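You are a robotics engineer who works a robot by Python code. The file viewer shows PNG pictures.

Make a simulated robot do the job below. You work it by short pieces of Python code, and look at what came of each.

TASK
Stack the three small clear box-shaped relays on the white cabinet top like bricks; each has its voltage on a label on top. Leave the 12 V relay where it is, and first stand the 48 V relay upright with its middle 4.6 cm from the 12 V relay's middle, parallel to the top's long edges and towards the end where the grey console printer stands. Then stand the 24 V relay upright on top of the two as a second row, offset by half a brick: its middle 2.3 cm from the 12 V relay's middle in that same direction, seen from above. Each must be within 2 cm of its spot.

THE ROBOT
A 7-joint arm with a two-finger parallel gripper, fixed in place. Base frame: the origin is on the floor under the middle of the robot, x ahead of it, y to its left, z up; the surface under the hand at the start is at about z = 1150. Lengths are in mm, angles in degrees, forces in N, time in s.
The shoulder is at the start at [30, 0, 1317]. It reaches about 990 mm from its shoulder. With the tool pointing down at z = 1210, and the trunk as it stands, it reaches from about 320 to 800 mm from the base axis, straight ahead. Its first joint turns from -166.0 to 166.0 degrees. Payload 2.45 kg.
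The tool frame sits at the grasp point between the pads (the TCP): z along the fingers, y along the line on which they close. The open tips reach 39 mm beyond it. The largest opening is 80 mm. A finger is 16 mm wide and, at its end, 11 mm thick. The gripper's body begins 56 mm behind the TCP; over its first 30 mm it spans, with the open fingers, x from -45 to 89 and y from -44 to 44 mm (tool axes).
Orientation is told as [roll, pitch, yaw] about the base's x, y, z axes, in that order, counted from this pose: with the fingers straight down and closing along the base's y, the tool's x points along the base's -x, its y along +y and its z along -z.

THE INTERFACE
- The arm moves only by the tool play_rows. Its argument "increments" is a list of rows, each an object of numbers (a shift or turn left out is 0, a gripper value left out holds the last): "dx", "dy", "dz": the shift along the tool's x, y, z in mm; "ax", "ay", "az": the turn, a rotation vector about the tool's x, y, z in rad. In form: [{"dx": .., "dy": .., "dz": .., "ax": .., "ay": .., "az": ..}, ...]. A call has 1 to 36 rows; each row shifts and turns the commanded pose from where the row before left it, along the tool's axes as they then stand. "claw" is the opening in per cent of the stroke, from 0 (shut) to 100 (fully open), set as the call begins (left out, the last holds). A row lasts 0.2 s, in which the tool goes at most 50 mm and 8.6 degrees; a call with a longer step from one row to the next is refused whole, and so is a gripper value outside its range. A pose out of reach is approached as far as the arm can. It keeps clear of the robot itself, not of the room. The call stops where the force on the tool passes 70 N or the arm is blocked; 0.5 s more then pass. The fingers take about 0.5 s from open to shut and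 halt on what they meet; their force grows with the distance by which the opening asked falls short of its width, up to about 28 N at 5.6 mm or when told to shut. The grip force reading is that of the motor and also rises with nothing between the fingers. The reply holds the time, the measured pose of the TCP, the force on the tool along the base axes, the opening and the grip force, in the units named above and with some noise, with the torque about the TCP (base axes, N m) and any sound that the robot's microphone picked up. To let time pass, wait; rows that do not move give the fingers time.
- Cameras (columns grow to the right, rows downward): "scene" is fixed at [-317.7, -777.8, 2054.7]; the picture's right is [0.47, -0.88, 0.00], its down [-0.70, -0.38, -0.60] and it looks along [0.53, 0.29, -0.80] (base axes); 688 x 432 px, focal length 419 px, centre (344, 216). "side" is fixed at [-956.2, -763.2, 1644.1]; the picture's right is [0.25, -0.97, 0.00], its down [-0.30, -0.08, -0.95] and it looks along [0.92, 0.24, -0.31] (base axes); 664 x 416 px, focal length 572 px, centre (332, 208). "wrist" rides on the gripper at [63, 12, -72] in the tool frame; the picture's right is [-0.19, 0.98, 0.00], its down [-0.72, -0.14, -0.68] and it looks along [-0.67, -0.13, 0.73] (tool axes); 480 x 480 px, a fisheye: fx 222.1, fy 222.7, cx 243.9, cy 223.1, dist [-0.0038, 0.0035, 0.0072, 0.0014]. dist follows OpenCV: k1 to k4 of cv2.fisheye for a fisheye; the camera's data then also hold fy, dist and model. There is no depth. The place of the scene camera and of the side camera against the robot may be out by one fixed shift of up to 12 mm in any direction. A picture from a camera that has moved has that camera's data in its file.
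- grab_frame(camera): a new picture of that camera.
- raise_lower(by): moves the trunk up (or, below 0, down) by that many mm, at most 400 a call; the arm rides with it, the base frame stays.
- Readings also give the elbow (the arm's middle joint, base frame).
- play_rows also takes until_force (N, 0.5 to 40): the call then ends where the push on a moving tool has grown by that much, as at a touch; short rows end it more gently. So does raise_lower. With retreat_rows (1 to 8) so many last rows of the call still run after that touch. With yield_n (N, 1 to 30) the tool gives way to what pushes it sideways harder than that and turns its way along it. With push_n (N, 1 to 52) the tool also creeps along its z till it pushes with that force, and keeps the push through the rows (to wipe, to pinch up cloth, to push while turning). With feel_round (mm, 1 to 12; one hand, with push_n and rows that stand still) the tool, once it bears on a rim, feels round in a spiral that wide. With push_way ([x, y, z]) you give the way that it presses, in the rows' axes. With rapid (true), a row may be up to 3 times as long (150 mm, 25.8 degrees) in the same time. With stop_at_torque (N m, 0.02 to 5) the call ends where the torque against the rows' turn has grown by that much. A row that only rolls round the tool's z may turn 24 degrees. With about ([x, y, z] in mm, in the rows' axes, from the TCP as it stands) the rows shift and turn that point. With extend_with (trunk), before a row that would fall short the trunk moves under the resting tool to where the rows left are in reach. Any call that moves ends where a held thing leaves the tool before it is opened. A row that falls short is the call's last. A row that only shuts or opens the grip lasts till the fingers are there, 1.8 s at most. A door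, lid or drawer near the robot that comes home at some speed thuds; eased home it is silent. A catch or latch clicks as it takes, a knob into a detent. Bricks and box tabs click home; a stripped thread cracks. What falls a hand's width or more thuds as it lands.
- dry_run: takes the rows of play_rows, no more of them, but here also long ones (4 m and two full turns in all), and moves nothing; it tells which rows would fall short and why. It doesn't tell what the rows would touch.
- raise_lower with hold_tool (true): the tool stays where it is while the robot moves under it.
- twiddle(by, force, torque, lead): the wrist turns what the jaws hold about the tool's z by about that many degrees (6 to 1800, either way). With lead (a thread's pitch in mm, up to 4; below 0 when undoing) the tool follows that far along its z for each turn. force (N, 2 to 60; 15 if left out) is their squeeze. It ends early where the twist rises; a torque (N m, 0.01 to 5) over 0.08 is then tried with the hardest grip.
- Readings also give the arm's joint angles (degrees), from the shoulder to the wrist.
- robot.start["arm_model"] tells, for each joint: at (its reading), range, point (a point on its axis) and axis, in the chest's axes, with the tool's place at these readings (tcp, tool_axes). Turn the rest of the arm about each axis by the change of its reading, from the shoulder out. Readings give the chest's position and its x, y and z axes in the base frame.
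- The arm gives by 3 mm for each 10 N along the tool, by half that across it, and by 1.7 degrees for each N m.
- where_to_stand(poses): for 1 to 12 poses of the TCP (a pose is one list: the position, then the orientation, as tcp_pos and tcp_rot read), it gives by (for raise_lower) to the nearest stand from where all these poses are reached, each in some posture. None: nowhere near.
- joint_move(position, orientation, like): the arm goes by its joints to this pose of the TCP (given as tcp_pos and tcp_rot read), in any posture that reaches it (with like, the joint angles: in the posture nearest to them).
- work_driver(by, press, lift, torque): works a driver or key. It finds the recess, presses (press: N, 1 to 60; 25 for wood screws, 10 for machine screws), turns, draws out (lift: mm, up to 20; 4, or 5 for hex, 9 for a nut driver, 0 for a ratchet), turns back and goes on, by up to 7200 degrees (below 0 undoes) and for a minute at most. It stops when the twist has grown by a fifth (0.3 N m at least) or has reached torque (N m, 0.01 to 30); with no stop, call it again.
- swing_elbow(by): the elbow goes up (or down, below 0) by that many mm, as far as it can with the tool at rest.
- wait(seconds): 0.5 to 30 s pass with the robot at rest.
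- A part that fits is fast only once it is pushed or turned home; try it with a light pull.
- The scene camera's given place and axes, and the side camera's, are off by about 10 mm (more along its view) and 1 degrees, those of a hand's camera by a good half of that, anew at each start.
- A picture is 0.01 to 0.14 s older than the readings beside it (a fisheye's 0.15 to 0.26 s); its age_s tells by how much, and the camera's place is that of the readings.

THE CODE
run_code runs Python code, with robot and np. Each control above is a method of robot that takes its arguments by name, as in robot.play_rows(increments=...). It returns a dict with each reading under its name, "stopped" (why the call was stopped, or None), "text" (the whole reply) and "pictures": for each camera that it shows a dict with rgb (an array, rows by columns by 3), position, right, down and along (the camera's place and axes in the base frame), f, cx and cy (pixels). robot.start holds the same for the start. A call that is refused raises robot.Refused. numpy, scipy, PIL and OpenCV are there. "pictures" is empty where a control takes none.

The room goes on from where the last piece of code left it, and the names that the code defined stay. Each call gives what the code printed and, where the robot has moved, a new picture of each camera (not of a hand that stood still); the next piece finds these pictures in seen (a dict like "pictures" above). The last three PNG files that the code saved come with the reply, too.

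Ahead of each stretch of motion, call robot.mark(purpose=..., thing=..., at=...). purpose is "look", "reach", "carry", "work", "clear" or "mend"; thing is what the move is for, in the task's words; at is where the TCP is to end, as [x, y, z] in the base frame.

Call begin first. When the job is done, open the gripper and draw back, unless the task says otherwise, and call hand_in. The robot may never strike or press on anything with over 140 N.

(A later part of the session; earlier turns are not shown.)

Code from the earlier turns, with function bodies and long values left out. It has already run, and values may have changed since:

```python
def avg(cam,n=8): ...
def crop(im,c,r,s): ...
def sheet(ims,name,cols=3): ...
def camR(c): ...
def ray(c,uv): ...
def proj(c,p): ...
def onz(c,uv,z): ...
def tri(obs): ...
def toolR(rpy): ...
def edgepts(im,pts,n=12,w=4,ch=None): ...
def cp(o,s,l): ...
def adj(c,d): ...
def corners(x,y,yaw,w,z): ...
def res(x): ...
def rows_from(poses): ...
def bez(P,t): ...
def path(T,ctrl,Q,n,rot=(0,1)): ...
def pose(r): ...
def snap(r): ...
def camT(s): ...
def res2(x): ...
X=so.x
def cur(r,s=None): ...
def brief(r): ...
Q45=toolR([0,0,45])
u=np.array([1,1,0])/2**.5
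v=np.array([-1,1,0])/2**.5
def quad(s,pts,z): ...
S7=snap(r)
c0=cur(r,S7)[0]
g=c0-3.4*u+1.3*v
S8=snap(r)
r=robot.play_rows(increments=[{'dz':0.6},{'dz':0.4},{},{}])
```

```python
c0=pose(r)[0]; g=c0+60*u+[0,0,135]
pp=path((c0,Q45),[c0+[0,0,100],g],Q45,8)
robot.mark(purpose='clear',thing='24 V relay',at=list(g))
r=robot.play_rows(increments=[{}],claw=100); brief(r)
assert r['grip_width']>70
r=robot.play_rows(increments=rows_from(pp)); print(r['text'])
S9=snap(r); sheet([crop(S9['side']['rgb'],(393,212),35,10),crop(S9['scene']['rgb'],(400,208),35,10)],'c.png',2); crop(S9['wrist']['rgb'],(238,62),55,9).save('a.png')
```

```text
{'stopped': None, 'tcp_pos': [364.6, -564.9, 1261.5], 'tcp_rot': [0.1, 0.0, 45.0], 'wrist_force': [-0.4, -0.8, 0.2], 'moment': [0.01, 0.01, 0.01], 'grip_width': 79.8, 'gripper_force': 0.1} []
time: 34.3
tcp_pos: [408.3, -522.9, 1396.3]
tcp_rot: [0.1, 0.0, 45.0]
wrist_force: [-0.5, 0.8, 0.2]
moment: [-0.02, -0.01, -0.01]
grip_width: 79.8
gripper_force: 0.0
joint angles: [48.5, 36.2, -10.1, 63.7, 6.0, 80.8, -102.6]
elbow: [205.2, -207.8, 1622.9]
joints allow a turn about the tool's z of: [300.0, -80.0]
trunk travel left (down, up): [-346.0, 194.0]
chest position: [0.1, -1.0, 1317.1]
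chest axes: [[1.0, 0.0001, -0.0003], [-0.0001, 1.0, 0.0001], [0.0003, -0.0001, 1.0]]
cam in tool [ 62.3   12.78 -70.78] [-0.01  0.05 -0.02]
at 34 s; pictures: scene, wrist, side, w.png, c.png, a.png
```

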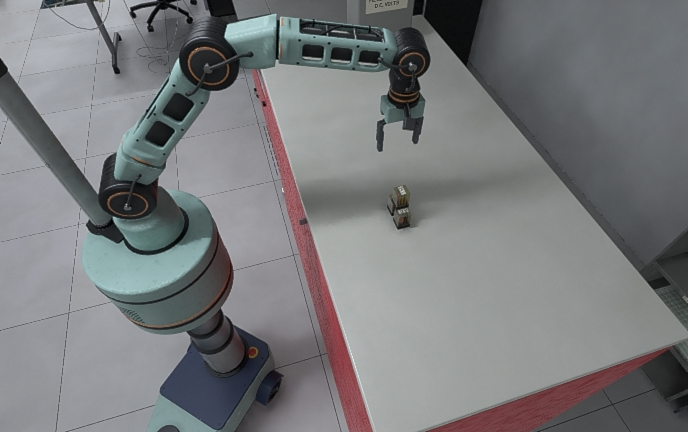

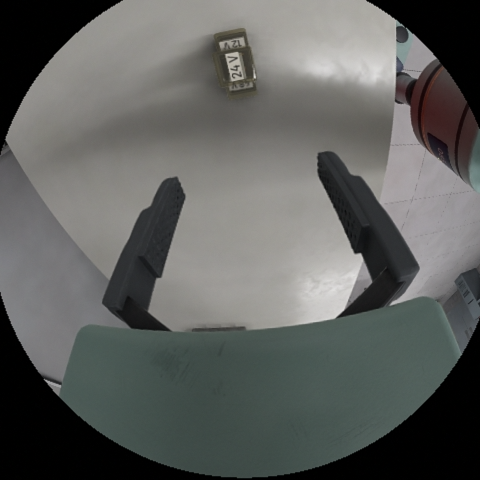

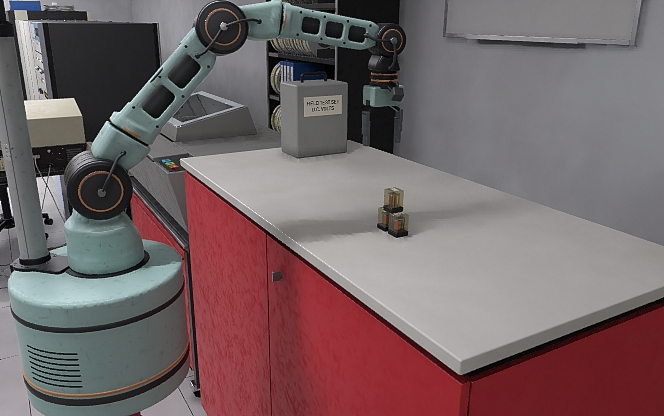

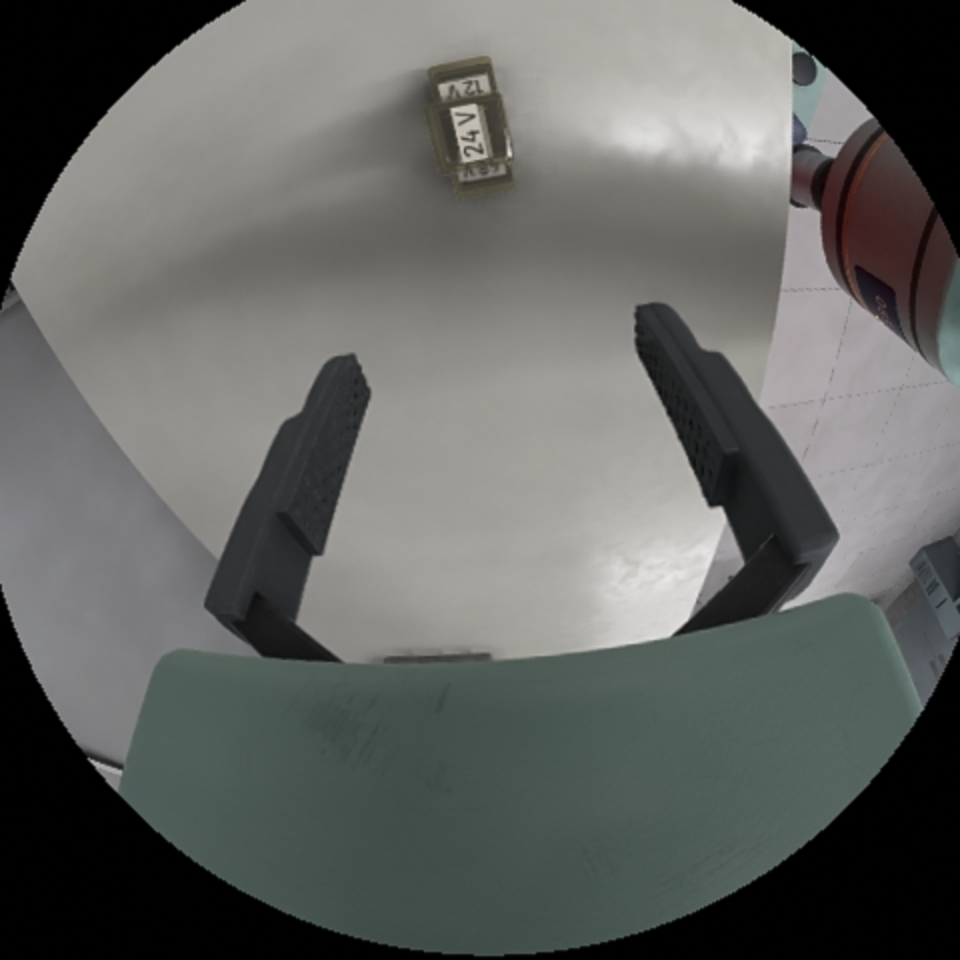

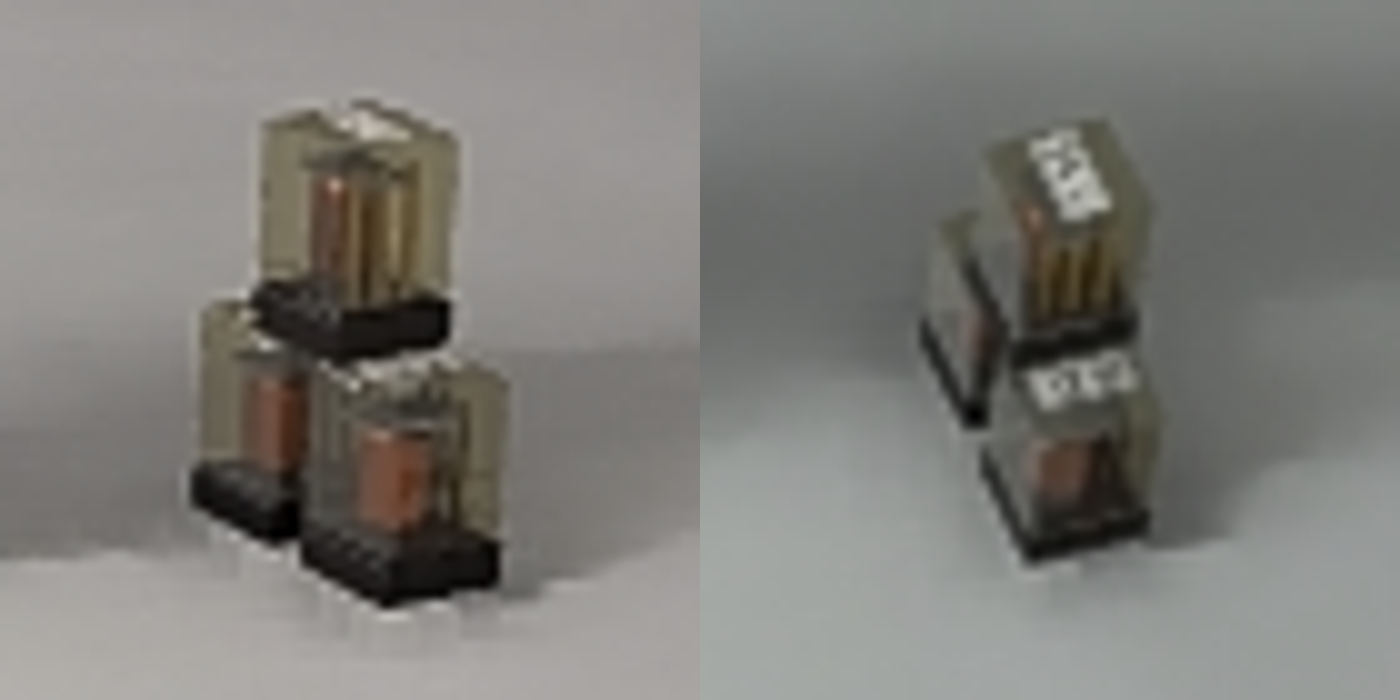

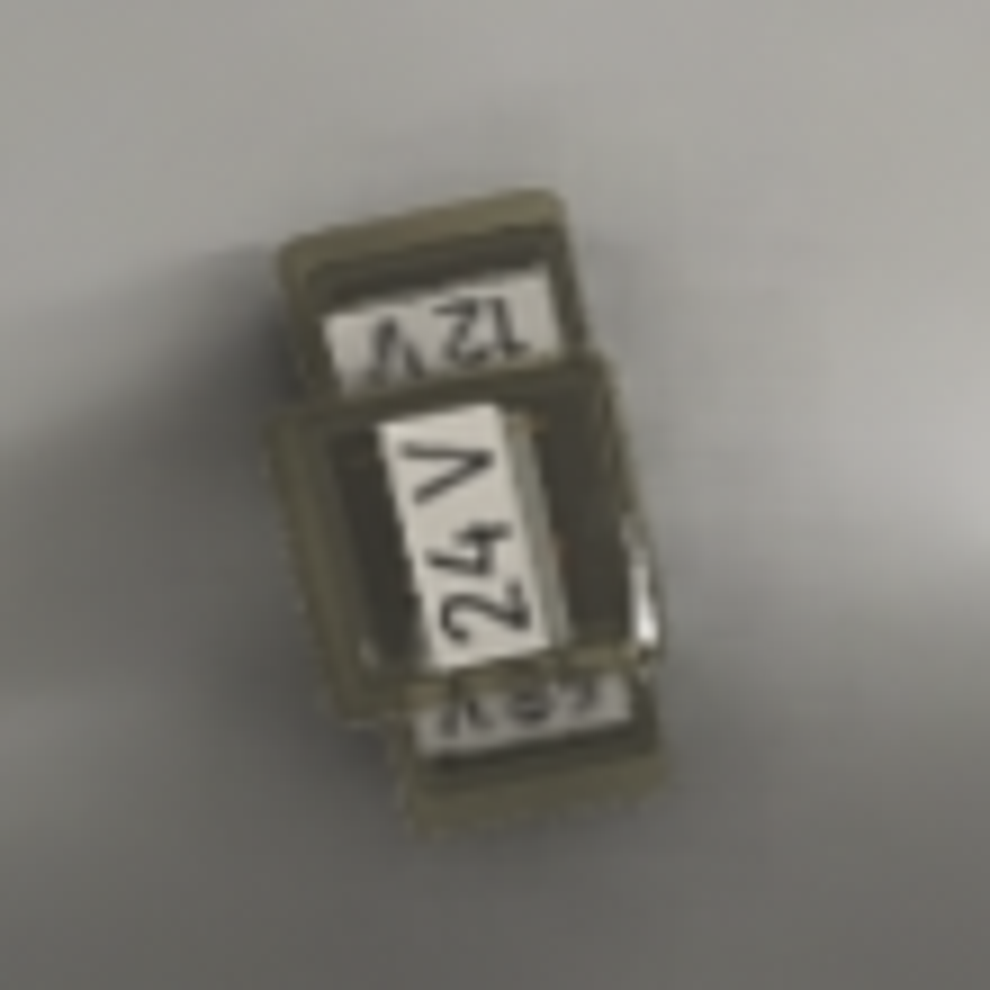

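```python
cw=adj(S9['wrist'],X[12:18]); m=lambda pts,z: np.mean([onz(cw,p,z) for p in cp((183,7),9,pts)],0)
a=m([(322,317),(545,265)],1202)+5.5*u; b=m([(423,757),(632,720)],1202)-5.5*u; c=m([(378,425),(497,403),(552,648),(440,670)],1255)
print(a,'48:',(b-a)@u,(b-a)@v,'24:',(c-a)@u,(c-a)@v)
```

```text
[ 351.48 -577.92 1202.  ] 48: 48.58730121280392 -0.5500421828742342 24: 24.956336317670075 -0.2745241854875001
at 34 s; pictures: none, as the robot has not moved
```

Request:
hand_in()

```text
Handed in.
```

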